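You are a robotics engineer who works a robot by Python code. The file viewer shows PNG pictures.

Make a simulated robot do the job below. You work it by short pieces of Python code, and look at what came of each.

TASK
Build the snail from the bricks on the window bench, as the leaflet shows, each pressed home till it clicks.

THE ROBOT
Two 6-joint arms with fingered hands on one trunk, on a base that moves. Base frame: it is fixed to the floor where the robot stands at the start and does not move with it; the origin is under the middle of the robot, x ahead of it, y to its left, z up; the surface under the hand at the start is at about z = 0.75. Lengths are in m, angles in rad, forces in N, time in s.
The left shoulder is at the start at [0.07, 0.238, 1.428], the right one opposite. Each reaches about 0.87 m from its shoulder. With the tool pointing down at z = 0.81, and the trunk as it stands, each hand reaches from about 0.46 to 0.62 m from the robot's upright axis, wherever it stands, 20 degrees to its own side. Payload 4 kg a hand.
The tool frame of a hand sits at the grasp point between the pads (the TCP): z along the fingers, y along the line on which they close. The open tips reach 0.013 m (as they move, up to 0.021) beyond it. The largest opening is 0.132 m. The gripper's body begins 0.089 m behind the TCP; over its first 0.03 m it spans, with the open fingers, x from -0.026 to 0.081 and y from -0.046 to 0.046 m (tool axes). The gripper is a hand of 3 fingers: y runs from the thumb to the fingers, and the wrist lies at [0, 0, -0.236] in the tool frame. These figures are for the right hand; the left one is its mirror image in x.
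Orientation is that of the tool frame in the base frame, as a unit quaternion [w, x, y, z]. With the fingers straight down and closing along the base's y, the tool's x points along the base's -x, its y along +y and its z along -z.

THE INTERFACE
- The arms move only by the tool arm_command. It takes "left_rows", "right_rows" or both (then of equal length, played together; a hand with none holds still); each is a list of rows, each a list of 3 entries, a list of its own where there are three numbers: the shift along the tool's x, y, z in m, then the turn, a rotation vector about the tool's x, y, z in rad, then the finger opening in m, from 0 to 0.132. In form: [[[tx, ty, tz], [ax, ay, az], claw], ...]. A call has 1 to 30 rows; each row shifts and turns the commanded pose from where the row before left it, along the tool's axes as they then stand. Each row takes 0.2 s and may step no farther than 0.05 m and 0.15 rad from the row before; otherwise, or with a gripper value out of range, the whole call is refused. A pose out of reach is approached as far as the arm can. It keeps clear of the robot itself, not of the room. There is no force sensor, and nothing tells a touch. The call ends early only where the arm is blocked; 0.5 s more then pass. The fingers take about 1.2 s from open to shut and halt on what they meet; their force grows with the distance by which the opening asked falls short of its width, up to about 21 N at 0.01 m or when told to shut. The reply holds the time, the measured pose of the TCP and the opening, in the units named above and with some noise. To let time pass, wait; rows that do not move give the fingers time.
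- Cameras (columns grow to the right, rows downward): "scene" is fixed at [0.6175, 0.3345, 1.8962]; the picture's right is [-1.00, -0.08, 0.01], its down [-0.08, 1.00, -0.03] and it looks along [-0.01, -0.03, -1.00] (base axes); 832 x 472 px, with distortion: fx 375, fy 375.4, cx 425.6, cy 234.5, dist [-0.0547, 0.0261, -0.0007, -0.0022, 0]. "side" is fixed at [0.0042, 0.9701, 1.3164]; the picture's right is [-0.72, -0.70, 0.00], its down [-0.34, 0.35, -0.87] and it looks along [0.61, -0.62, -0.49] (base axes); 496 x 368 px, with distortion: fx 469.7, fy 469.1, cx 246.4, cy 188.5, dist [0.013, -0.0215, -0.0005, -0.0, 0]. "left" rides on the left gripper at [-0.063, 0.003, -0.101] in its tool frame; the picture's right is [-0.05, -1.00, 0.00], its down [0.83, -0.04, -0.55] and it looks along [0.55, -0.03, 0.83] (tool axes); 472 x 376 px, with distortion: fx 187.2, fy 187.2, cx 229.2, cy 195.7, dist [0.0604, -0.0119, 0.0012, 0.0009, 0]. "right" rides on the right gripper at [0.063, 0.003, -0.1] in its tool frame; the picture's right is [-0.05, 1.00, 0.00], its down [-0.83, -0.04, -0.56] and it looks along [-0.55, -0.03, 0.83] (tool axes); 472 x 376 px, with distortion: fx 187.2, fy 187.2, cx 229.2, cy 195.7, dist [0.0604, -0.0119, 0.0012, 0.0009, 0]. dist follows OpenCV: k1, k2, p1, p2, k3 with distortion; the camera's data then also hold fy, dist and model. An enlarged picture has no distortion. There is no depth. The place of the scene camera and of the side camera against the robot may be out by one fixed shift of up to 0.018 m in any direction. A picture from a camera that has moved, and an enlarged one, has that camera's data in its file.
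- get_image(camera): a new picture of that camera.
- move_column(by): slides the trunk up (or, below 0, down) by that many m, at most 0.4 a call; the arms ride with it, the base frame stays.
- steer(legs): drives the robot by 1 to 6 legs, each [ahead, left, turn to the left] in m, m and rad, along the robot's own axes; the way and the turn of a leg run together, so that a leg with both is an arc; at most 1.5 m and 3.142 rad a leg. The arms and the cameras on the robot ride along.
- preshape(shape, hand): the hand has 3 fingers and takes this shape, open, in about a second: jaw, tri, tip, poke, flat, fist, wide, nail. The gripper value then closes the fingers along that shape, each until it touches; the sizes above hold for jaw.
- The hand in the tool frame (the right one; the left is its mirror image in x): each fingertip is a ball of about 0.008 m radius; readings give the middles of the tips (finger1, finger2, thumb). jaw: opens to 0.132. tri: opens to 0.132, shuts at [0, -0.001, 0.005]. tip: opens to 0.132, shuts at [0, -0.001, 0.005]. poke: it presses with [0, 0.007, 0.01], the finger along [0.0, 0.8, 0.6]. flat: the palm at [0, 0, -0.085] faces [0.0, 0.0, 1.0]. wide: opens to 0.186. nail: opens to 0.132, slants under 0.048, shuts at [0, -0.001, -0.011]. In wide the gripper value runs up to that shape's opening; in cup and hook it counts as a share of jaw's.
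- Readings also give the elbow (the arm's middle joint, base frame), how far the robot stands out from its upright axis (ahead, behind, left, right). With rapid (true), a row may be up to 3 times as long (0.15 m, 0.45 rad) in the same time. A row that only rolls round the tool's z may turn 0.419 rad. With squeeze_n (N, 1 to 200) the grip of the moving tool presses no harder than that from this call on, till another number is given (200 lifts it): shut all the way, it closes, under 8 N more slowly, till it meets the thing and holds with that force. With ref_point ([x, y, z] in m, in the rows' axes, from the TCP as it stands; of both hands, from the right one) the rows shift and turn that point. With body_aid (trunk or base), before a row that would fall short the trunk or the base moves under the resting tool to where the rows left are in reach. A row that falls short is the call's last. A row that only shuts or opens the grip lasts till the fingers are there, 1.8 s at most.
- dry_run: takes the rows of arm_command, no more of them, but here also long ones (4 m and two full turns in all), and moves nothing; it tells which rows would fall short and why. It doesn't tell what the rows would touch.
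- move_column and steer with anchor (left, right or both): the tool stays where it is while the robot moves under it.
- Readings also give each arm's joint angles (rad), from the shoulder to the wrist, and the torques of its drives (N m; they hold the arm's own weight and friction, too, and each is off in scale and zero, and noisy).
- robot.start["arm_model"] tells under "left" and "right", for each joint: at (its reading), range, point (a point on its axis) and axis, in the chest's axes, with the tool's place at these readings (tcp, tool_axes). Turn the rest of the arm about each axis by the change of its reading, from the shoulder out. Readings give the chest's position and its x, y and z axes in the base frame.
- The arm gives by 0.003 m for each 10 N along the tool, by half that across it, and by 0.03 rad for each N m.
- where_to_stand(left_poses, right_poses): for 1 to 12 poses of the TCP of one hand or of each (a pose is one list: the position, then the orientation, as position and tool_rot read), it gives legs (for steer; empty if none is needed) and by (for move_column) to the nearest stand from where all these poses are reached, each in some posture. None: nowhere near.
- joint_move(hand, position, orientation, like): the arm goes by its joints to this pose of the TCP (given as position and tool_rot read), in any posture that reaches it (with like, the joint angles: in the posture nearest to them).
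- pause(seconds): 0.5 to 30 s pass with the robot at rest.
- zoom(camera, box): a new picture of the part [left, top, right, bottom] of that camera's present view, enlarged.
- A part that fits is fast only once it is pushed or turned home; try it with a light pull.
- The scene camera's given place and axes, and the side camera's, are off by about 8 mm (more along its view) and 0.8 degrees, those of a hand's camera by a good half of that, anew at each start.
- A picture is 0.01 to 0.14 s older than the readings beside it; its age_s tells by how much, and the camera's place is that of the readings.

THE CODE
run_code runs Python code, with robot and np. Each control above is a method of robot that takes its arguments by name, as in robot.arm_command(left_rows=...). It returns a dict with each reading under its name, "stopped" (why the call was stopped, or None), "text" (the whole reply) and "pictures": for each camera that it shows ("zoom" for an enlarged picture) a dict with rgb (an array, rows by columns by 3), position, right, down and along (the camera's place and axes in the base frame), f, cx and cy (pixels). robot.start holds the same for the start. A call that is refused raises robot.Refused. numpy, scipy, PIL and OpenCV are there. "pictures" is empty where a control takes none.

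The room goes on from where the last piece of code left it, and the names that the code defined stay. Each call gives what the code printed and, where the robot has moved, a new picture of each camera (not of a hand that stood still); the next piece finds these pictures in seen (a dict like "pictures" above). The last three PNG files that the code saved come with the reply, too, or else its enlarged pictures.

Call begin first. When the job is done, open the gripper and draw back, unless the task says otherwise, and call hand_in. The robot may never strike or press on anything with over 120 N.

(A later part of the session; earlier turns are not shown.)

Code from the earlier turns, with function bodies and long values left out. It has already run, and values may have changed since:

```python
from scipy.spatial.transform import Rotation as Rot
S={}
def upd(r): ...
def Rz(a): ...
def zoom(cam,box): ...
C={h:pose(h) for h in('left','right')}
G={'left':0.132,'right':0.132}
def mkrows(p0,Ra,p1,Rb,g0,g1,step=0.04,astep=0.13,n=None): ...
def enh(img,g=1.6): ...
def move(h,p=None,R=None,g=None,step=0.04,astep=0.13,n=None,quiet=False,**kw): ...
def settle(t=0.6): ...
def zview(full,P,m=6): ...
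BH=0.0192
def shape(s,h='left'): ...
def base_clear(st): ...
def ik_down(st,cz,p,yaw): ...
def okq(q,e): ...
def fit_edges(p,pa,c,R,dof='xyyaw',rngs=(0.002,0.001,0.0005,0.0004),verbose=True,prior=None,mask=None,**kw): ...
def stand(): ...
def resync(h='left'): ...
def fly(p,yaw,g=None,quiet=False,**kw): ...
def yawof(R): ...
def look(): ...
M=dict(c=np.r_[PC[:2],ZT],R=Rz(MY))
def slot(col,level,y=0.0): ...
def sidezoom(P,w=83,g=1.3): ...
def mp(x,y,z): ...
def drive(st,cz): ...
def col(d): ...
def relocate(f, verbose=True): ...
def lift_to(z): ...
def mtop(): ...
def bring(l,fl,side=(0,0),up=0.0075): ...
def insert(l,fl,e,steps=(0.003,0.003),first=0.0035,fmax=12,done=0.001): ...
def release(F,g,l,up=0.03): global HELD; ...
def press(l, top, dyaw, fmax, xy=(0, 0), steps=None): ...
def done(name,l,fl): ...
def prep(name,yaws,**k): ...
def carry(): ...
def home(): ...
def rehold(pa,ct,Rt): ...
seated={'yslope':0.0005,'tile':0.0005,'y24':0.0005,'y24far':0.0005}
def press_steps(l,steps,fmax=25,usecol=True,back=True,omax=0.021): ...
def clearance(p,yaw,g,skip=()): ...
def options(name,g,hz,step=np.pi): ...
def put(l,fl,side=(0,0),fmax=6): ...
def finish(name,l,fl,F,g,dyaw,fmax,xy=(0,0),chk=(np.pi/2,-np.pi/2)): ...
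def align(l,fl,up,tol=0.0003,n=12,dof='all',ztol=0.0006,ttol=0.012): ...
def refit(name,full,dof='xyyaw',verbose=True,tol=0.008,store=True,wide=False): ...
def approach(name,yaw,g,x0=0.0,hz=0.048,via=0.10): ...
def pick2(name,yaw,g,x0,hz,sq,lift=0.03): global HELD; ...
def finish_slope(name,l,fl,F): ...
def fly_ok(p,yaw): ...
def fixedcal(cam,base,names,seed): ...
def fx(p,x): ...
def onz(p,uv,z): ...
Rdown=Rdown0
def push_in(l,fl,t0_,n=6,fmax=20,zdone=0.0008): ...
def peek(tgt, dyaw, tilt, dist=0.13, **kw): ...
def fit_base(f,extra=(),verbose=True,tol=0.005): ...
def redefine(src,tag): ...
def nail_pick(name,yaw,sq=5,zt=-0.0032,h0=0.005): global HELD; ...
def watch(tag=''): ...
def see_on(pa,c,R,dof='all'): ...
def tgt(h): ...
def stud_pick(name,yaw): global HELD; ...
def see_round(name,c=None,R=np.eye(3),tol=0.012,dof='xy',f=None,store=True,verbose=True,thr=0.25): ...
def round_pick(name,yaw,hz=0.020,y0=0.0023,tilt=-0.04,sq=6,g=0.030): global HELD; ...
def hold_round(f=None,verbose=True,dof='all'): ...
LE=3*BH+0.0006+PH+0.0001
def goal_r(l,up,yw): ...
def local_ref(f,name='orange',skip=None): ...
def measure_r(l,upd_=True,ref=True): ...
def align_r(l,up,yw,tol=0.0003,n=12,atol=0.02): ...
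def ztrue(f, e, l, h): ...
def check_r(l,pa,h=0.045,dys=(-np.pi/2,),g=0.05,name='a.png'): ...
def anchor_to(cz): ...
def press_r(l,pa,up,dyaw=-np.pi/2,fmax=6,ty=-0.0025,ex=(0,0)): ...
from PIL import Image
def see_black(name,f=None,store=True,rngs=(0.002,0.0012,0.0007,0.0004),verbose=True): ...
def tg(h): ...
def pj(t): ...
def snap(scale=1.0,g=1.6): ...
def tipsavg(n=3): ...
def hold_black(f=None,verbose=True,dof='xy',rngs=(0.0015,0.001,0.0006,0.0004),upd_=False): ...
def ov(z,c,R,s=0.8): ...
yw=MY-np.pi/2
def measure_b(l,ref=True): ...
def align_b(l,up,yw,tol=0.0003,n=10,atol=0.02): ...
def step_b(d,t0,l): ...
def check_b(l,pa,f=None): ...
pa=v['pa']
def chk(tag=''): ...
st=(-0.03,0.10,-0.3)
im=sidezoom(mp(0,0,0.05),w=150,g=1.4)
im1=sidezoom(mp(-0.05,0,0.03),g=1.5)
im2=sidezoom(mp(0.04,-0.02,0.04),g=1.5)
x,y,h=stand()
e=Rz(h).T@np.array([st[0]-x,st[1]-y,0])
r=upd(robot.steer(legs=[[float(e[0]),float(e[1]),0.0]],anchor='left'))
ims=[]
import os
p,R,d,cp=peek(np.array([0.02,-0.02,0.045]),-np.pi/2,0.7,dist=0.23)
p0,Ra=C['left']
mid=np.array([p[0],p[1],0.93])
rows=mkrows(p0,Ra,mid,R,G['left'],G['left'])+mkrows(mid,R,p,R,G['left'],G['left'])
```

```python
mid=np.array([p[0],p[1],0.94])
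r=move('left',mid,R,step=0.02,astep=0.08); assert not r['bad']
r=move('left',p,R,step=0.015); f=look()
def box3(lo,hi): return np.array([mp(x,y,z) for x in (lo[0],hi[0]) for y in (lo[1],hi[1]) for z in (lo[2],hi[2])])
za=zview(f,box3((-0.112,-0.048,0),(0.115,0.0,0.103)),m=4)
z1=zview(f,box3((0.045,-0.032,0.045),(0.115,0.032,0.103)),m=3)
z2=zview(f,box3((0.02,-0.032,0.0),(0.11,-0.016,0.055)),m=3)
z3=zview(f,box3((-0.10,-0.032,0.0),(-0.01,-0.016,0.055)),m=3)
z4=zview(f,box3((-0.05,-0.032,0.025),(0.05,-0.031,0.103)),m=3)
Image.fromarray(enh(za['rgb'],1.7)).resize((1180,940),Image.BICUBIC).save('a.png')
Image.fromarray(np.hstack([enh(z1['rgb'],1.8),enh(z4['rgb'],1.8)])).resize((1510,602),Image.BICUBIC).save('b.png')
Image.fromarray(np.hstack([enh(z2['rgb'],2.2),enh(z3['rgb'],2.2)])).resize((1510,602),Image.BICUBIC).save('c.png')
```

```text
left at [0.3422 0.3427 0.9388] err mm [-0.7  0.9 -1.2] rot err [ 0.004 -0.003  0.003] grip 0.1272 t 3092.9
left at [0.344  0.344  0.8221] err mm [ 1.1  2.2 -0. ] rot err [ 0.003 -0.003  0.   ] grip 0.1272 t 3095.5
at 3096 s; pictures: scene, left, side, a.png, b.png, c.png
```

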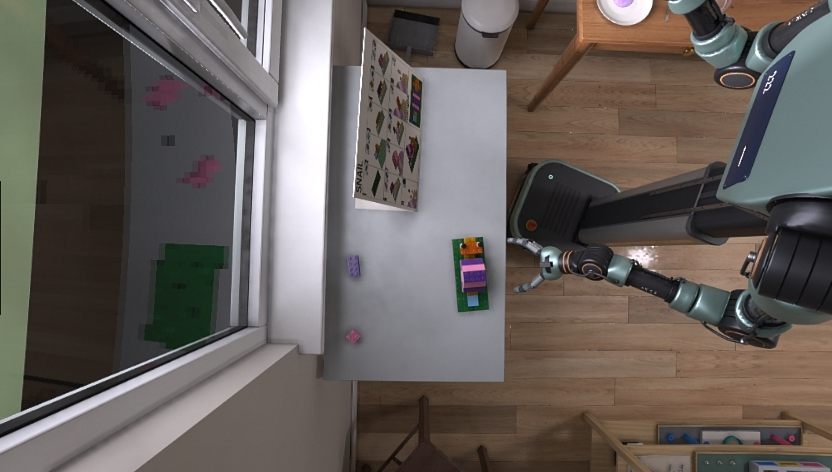

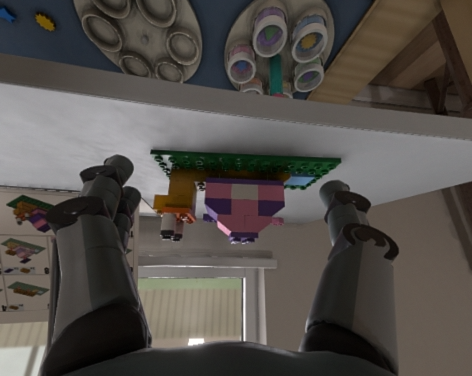

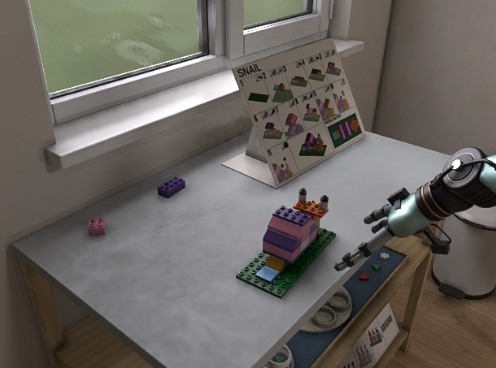

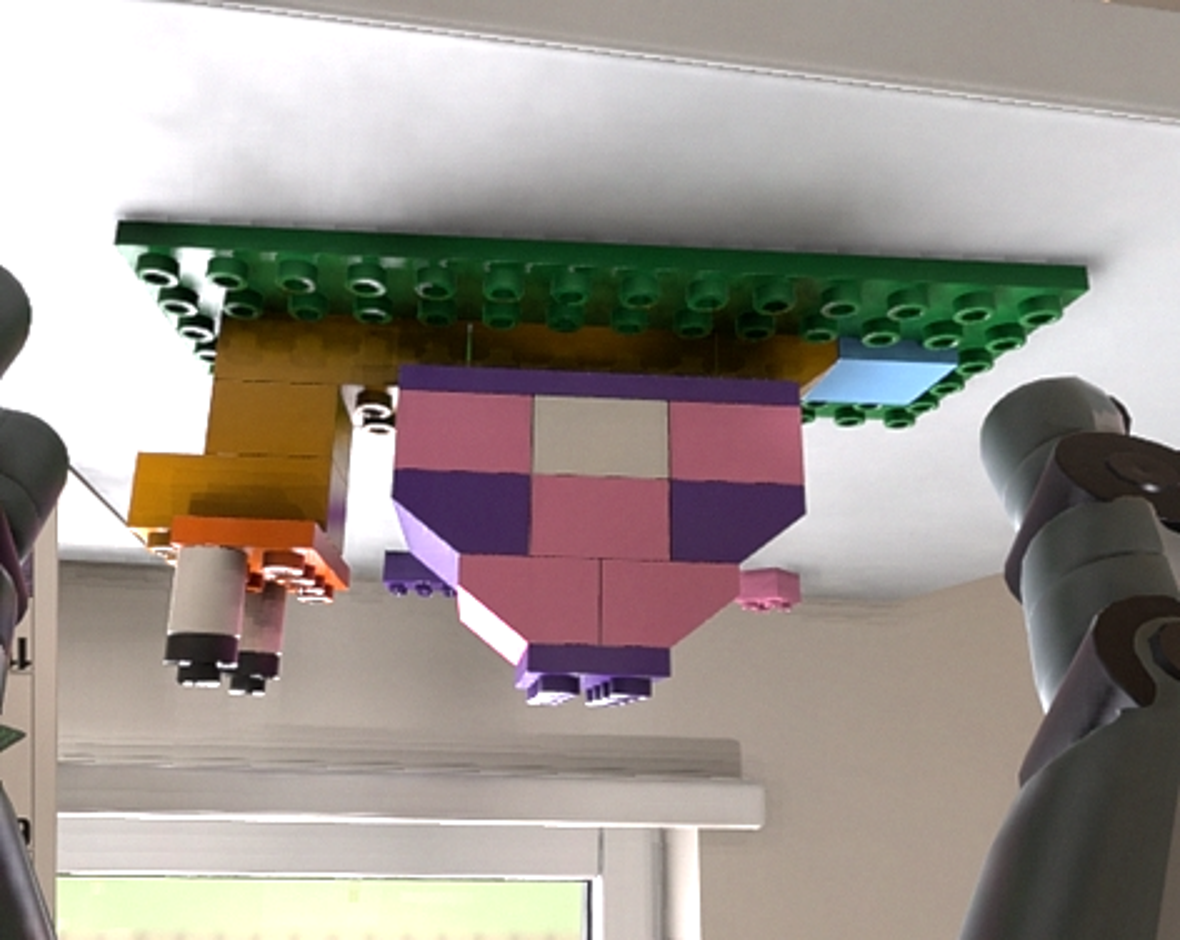

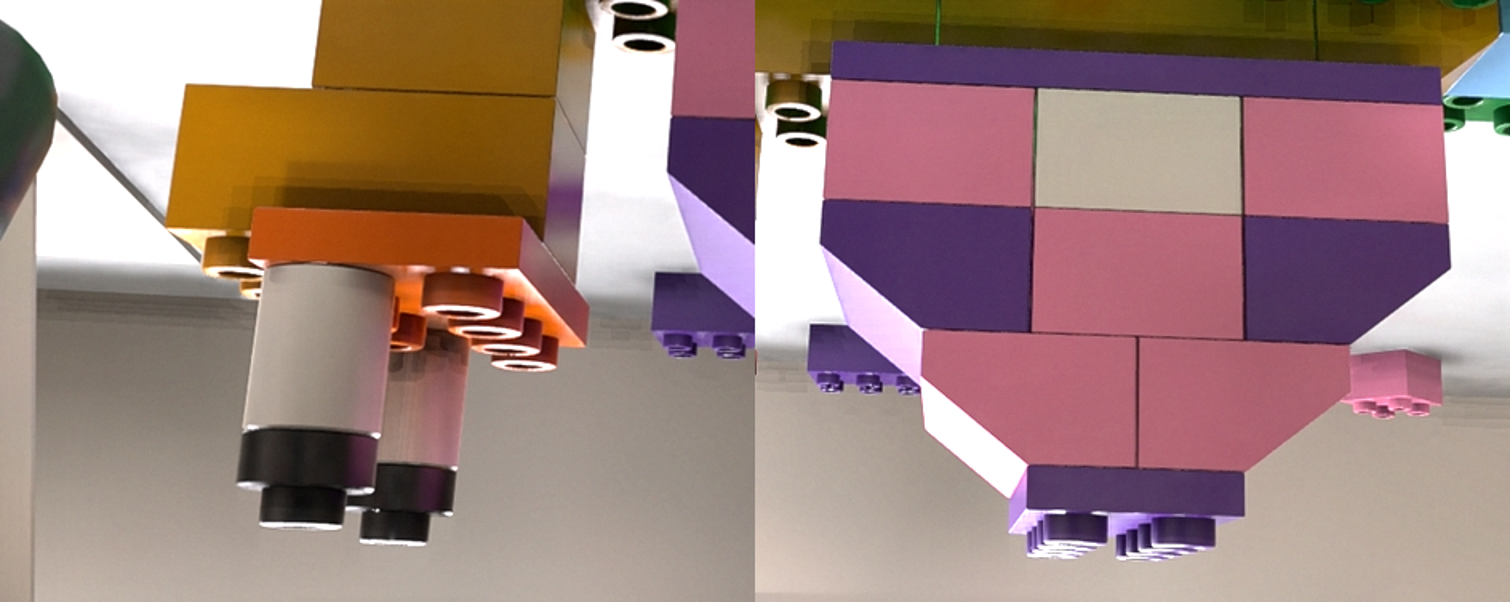

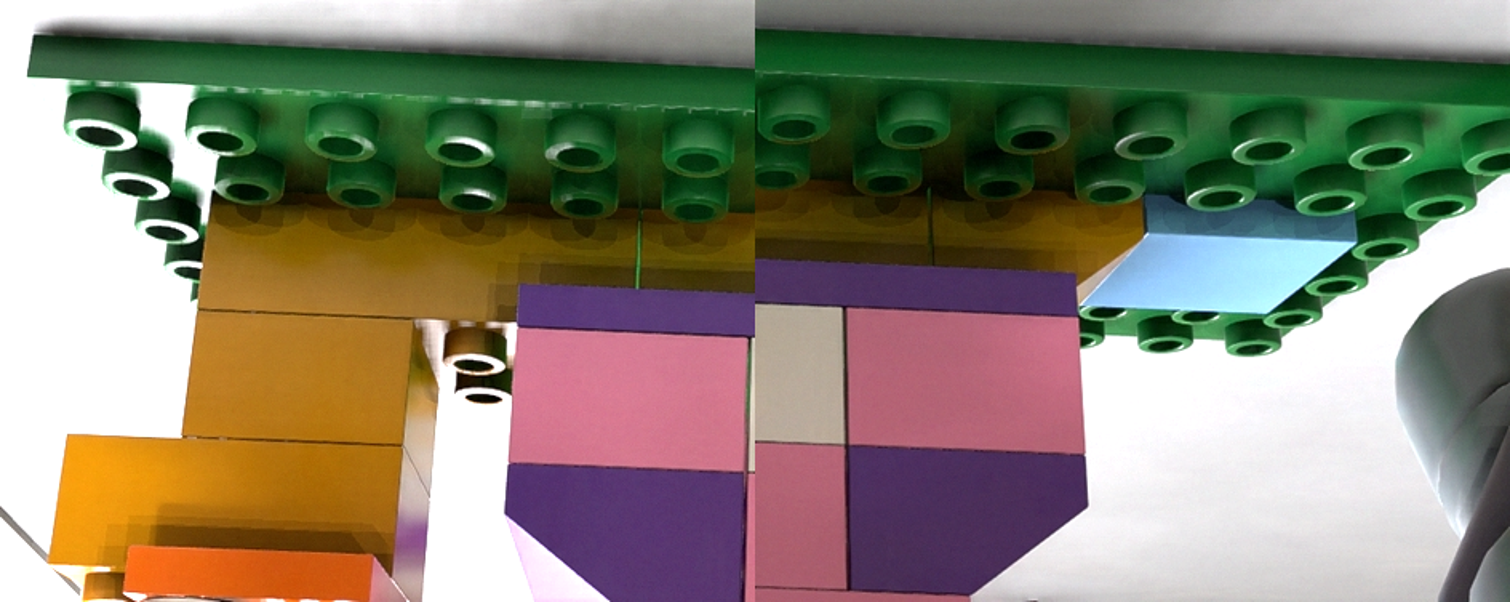

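```python
B=[[232,52,315,114],[285,36,368,98],[245,90,328,152],[290,70,373,132],[255,128,338,190],[292,100,375,162]]
ims=[enh(zoom('side',b)['rgb'],1.55)[:366] for b in B]
for k,nm in enumerate(('a.png','b.png','c.png')):
    Image.fromarray(np.hstack(ims[2*k:2*k+2])).resize((1588,586),Image.BICUBIC).save(nm)
```

```text
at 3096 s; pictures: a.png, b.png, c.png
```

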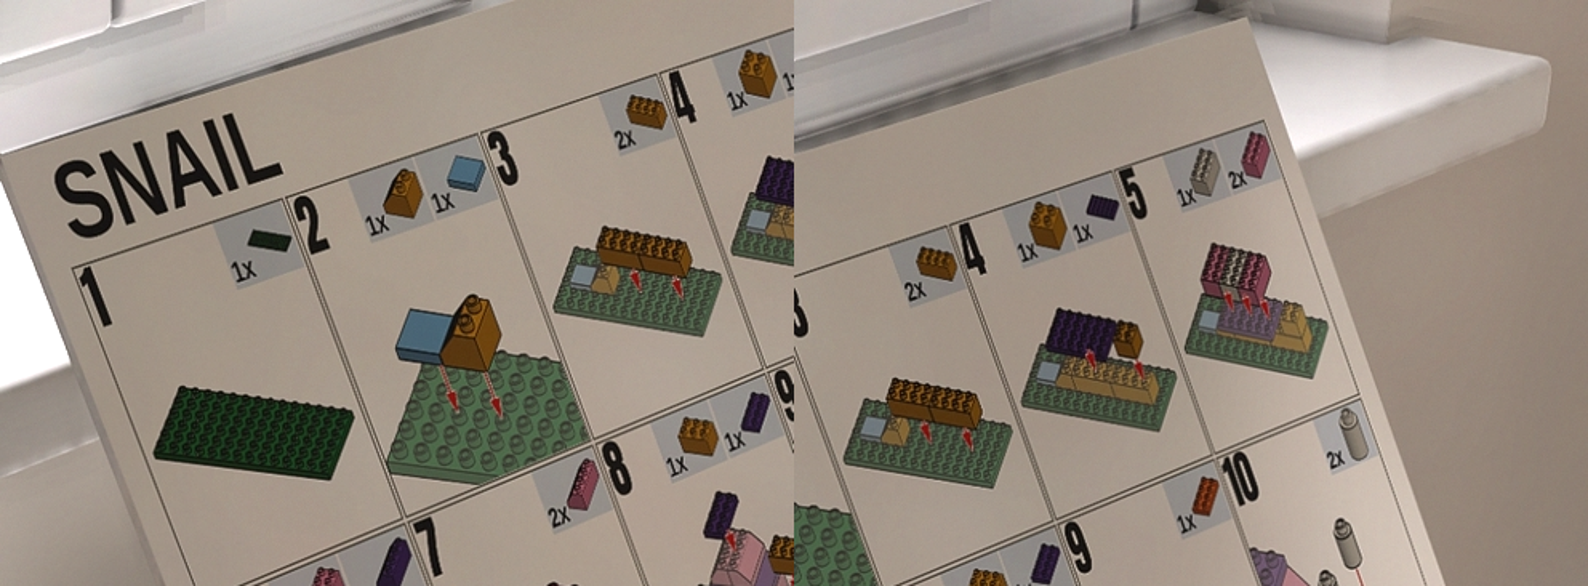

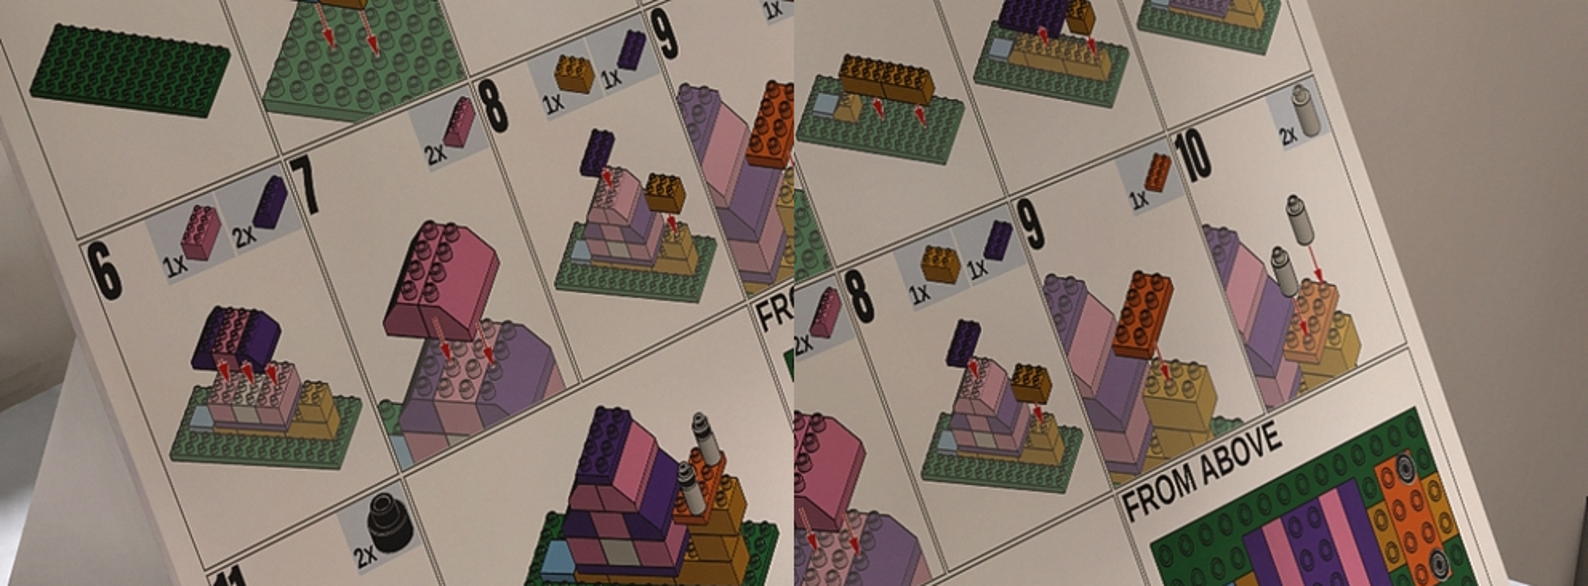

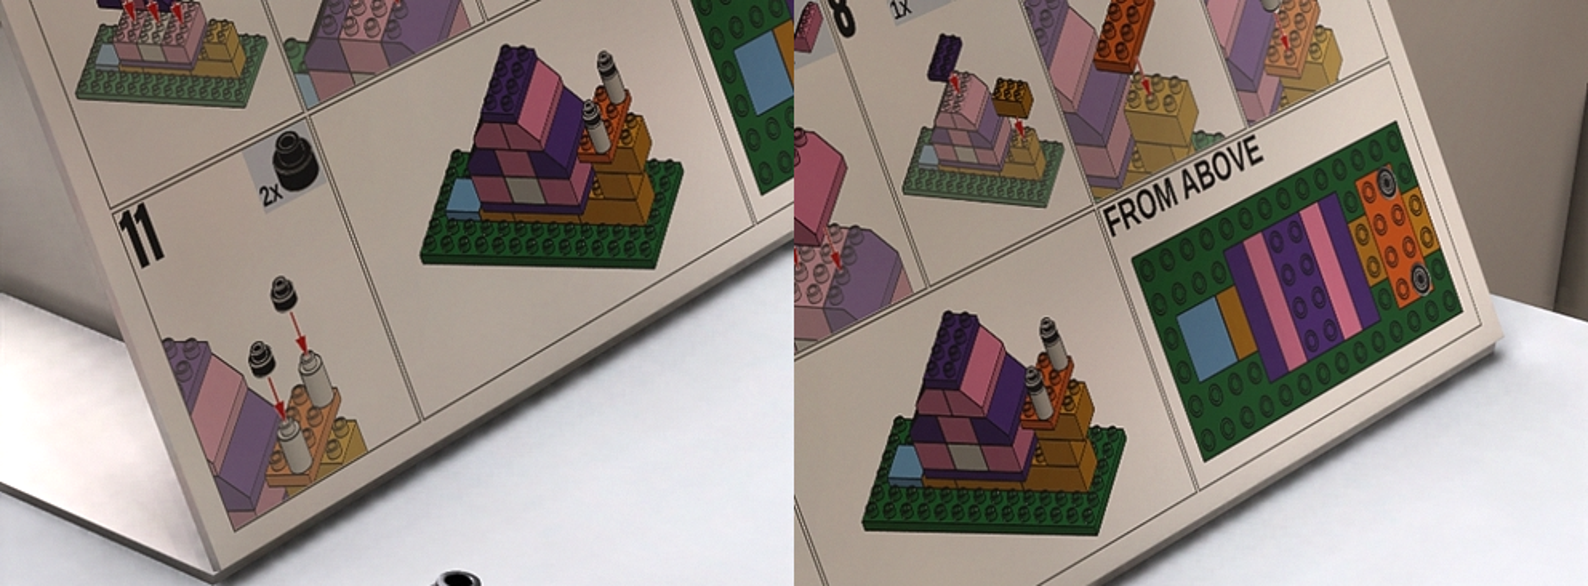

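```python
r=move('left',[p[0],p[1],0.93],R,step=0.02,quiet=True); assert not r['bad']
r=move('left',[0.42,0.31,0.93],Rdown(yw),step=0.02,astep=0.08,quiet=True); assert not r['bad']
print(mtop(),S['left_joint angles'])
l=slot(12,LE+BH,-0.024)
press_r(l,pa,0.0,dyaw=-np.pi/2,fmax=5.0)
print(M['c'],yawof(M['R']))
Image.fromarray(np.array(sidezoom(mp(0.088,0,0.085)))).resize((992,738),Image.BICUBIC).save('b.png')
```

```text
0.1013 [-0.138, 0.429, 0.0, 1.939, 0.436, -1.768, -0.949]
  press from [ 2.3 -0.5 28.6]
  down 6 tool [ 2.  -0.5 23.4] F~1.8 tipz [4.1, 4.9, 1.9] 
  down 8 tool [ 2.1 -0.5 23. ] F~4.2 tipz [4.1, 4.9, 1.9] 
  down 10 tool [ 2.  -0.6 22.5] F~5.3 tipz [3.8, 4.9, 1.4] 
[0.4641 0.3878 0.7499] -1.3910967229355846
at 3118 s; pictures: scene, left, side, b.png
```

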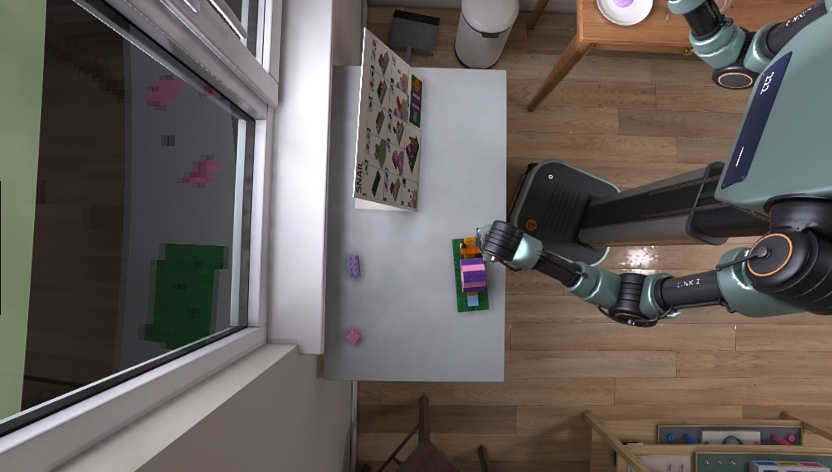

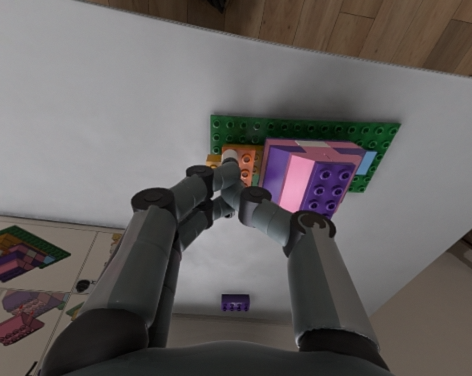

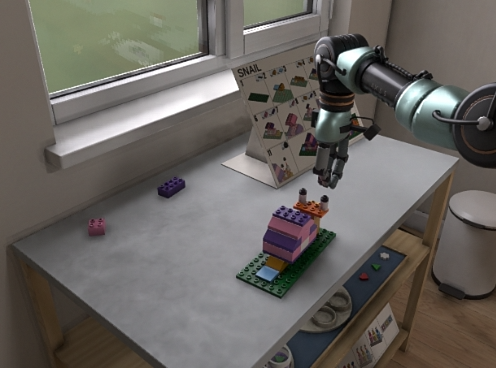

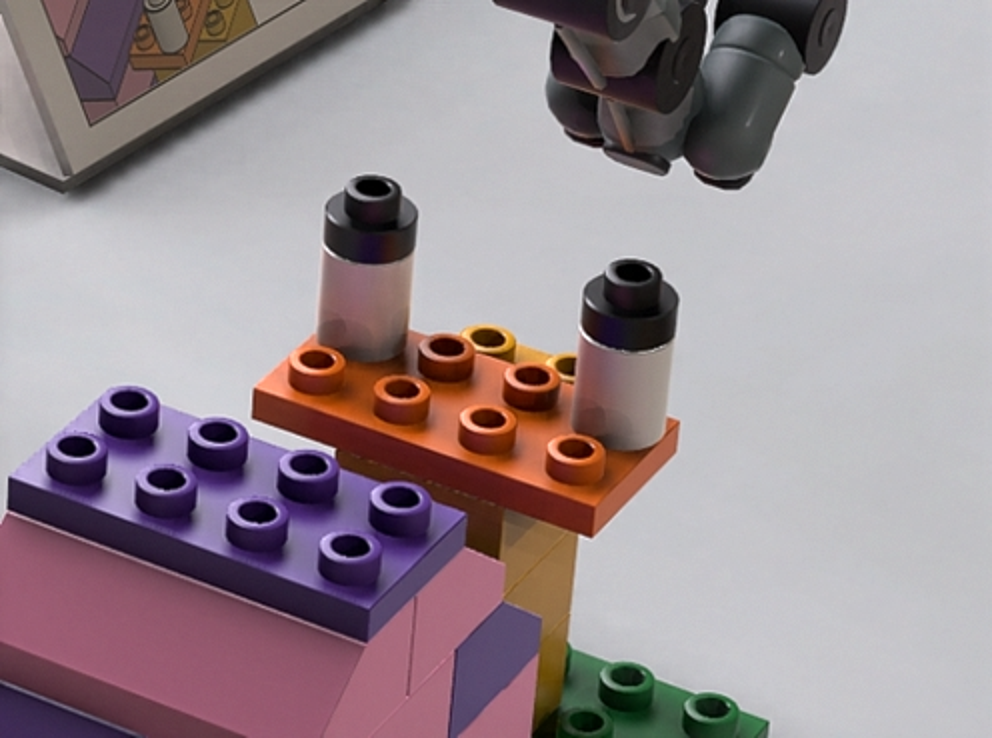

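```python
lift_to(0.895); move('left',g=0.06,quiet=True); settle(0.6)
for yy in (-0.024,0.024):
    l=slot(12,LE+BH,yy); fly(mp(l[0],l[1]+0.008,l[2]+0.055),yw,quiet=True,step=0.02); f=look(); fit_base(f,verbose=False); dl=local_ref(f); c=mp(*(l+dl))
    z=zview(f,pa.hull()@M['R'].T+c,m=14)
    c1,R1,i1=fit_edges(z,pa,c,M['R'],'xy',rngs=(0.001,0.0007,0.0004),verbose=False); c2,R2,i2=fit_edges(z,pa,c,M['R'],'z',rngs=(0.001,0.0007,0.0004),verbose=False)
    print(yy,'xy',np.round((M['R'].T@(c1-c))[:2]*1000,2),'%.2f'%i1,'or z %.2f'%((M['R'].T@(c2-c))[2]*1000),'%.2f'%i2)
lift_to(0.94); move('left',g=0.125,quiet=True)
p,R,d,cp=peek(np.array([0.06,-0.02,0.07]),-np.pi/2,0.8,dist=0.23)
r=move('left',[p[0],p[1],0.94],R,step=0.02,astep=0.08,quiet=True); assert not r['bad']
r=move('left',p,R,step=0.015); f=look()
z1=zview(f,box3((0.055,-0.032,0.055),(0.11,0.032,0.103)),m=2); za=zview(f,box3((-0.112,-0.048,0),(0.115,0.0,0.103)),m=4)
Image.fromarray(np.hstack([enh(z1['rgb'],1.8)[::-1,::-1],enh(za['rgb'],1.7)[::-1,::-1]])).resize((1604,640),Image.BICUBIC).save('a.png')
```

```text
-0.024 xy [ 0.03 -0.06] 0.89 or z -0.21 0.87
0.024 xy [ 0.07 -0.04] 0.87 or z -0.20 0.83
left at [0.3485 0.3009 0.8359] err mm [ 1.  -1.   0.3] rot err [ 0.003 -0.002  0.001] grip 0.1251 t 3129.9
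at 3130 s; pictures: scene, left, side, a.png
```

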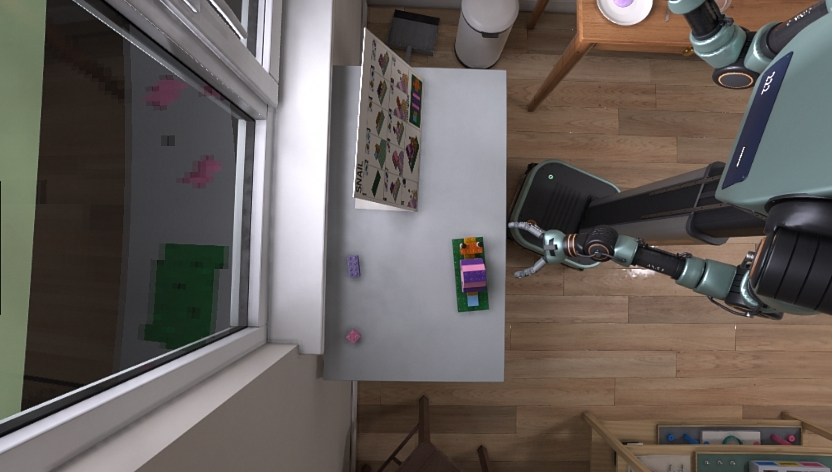

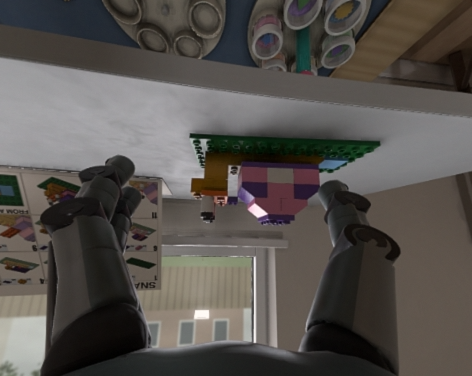

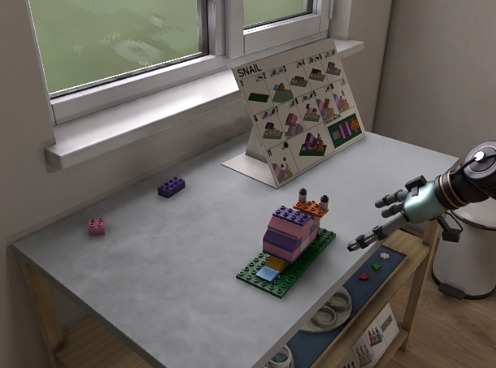

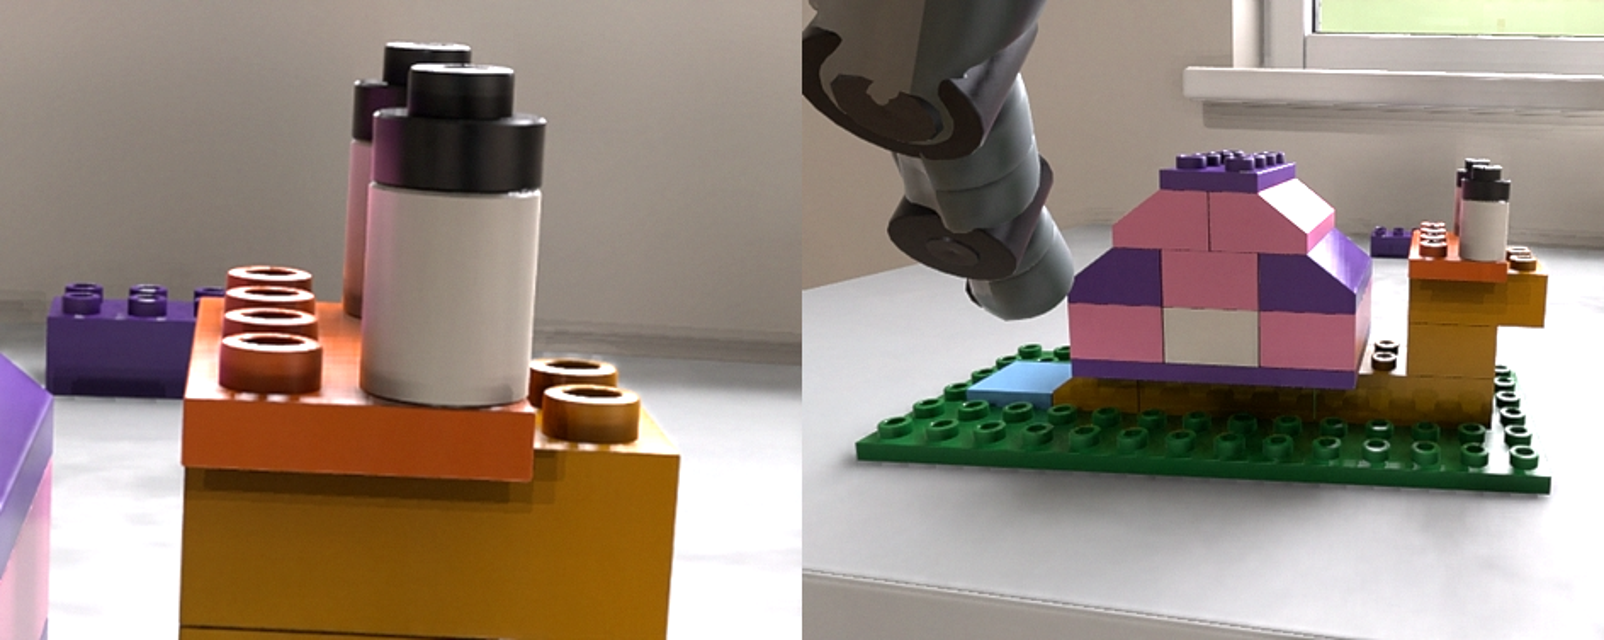

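```python
r=move('left',[0.33,0.30,0.99],Rdown(yw)@Rot.from_rotvec([0,0.4,0]).as_matrix(),g=0.13,step=0.02,astep=0.08)
settle(5)
Image.fromarray(np.array(sidezoom(mp(0,0,0.05),w=150,g=1.4))).resize((992,738),Image.BICUBIC).save('a.png')
Image.fromarray(enh(zoom('scene',[400,222,545,322])['rgb'],1.3)).save('b.png')
print(S['left_position'],S['left_grip_width'],S['right_position'],S['right_grip_width'])
```

```text
left at [0.3293 0.3012 0.988 ] err mm [-0.7  1.2 -2. ] rot err [-0.003 -0.001  0.005] grip 0.13 t 3132.6
[0.3293, 0.3012, 0.9877] 0.13 [0.4261, -0.2979, 1.272] 0.0189
at 3138 s; pictures: scene, left, side, a.png, b.png
```

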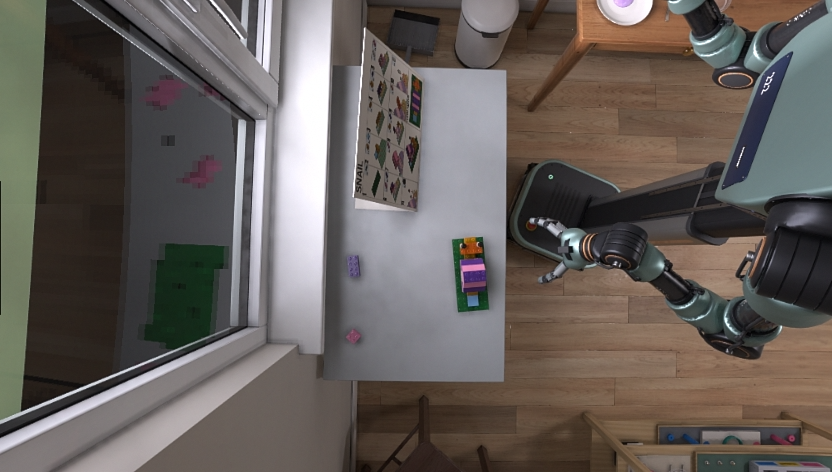

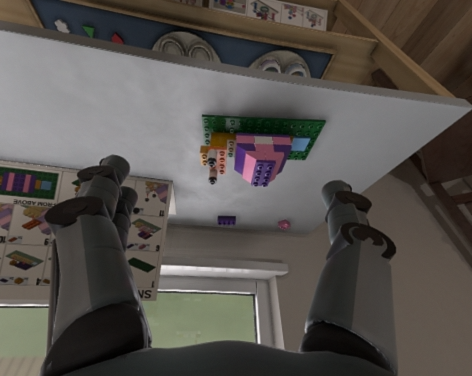

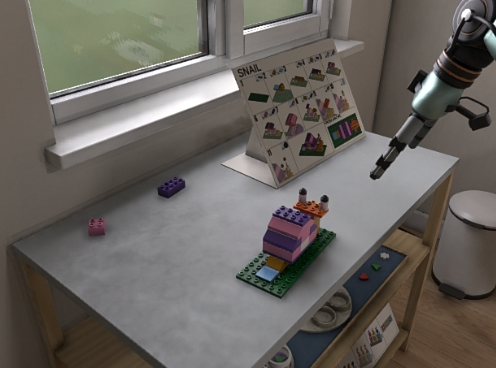

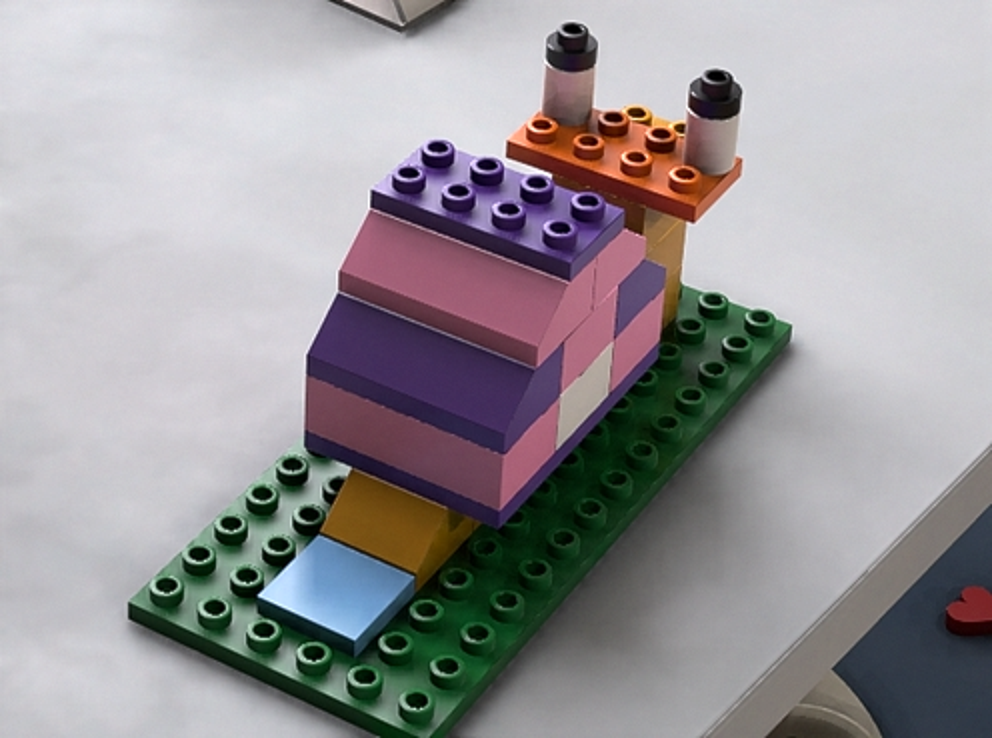

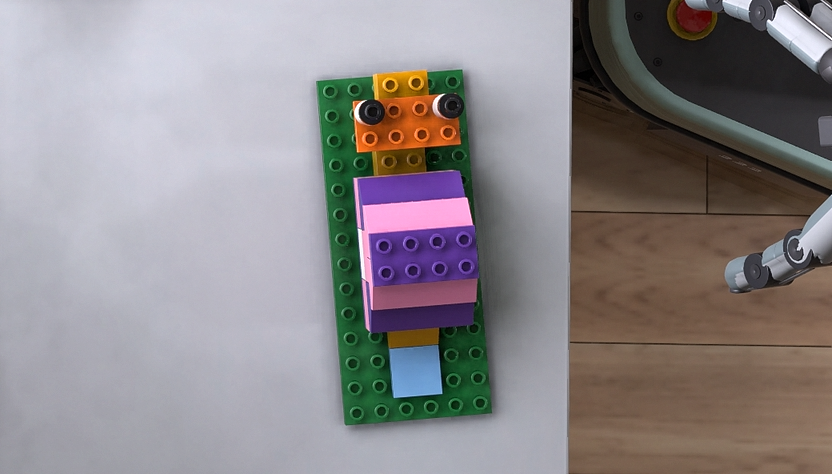

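```python
r=upd(robot.arm_command(right_rows=[[[0,0,0],[0,0,0],0.12]]*3)); print(r['stopped'],S['right_position'],S['right_grip_width'],S['left_position'],S['left_grip_width'])
```

```text
None [0.4275, -0.2962, 1.2712] 0.1189 [0.3294, 0.3014, 0.9877] 0.13
at 3140 s; pictures: scene, right, side
```

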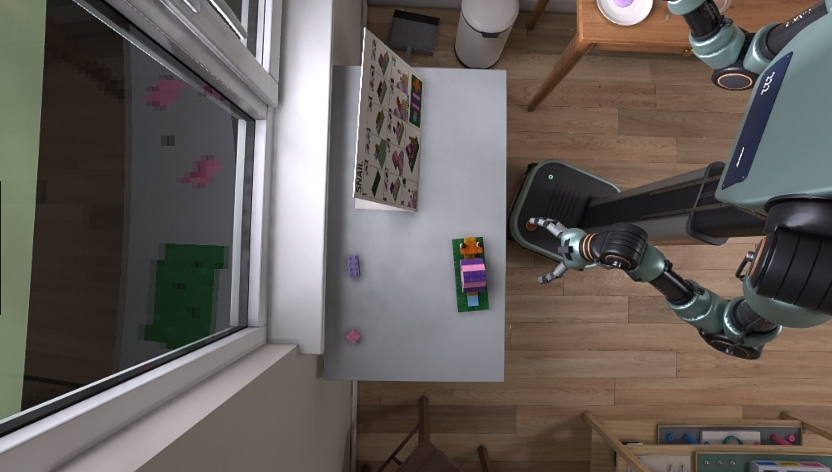

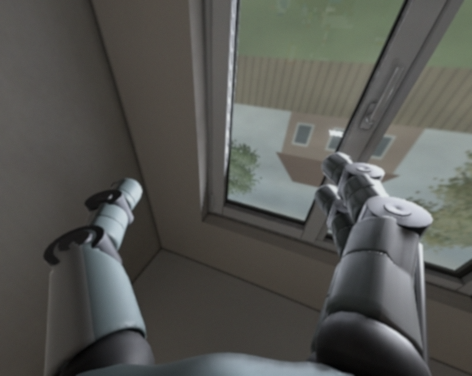

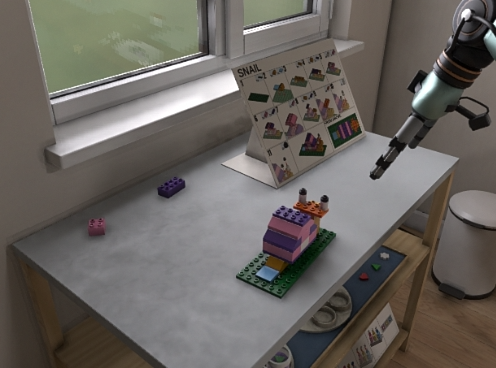

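Request:
hand_in()

```text
Handed in.
```

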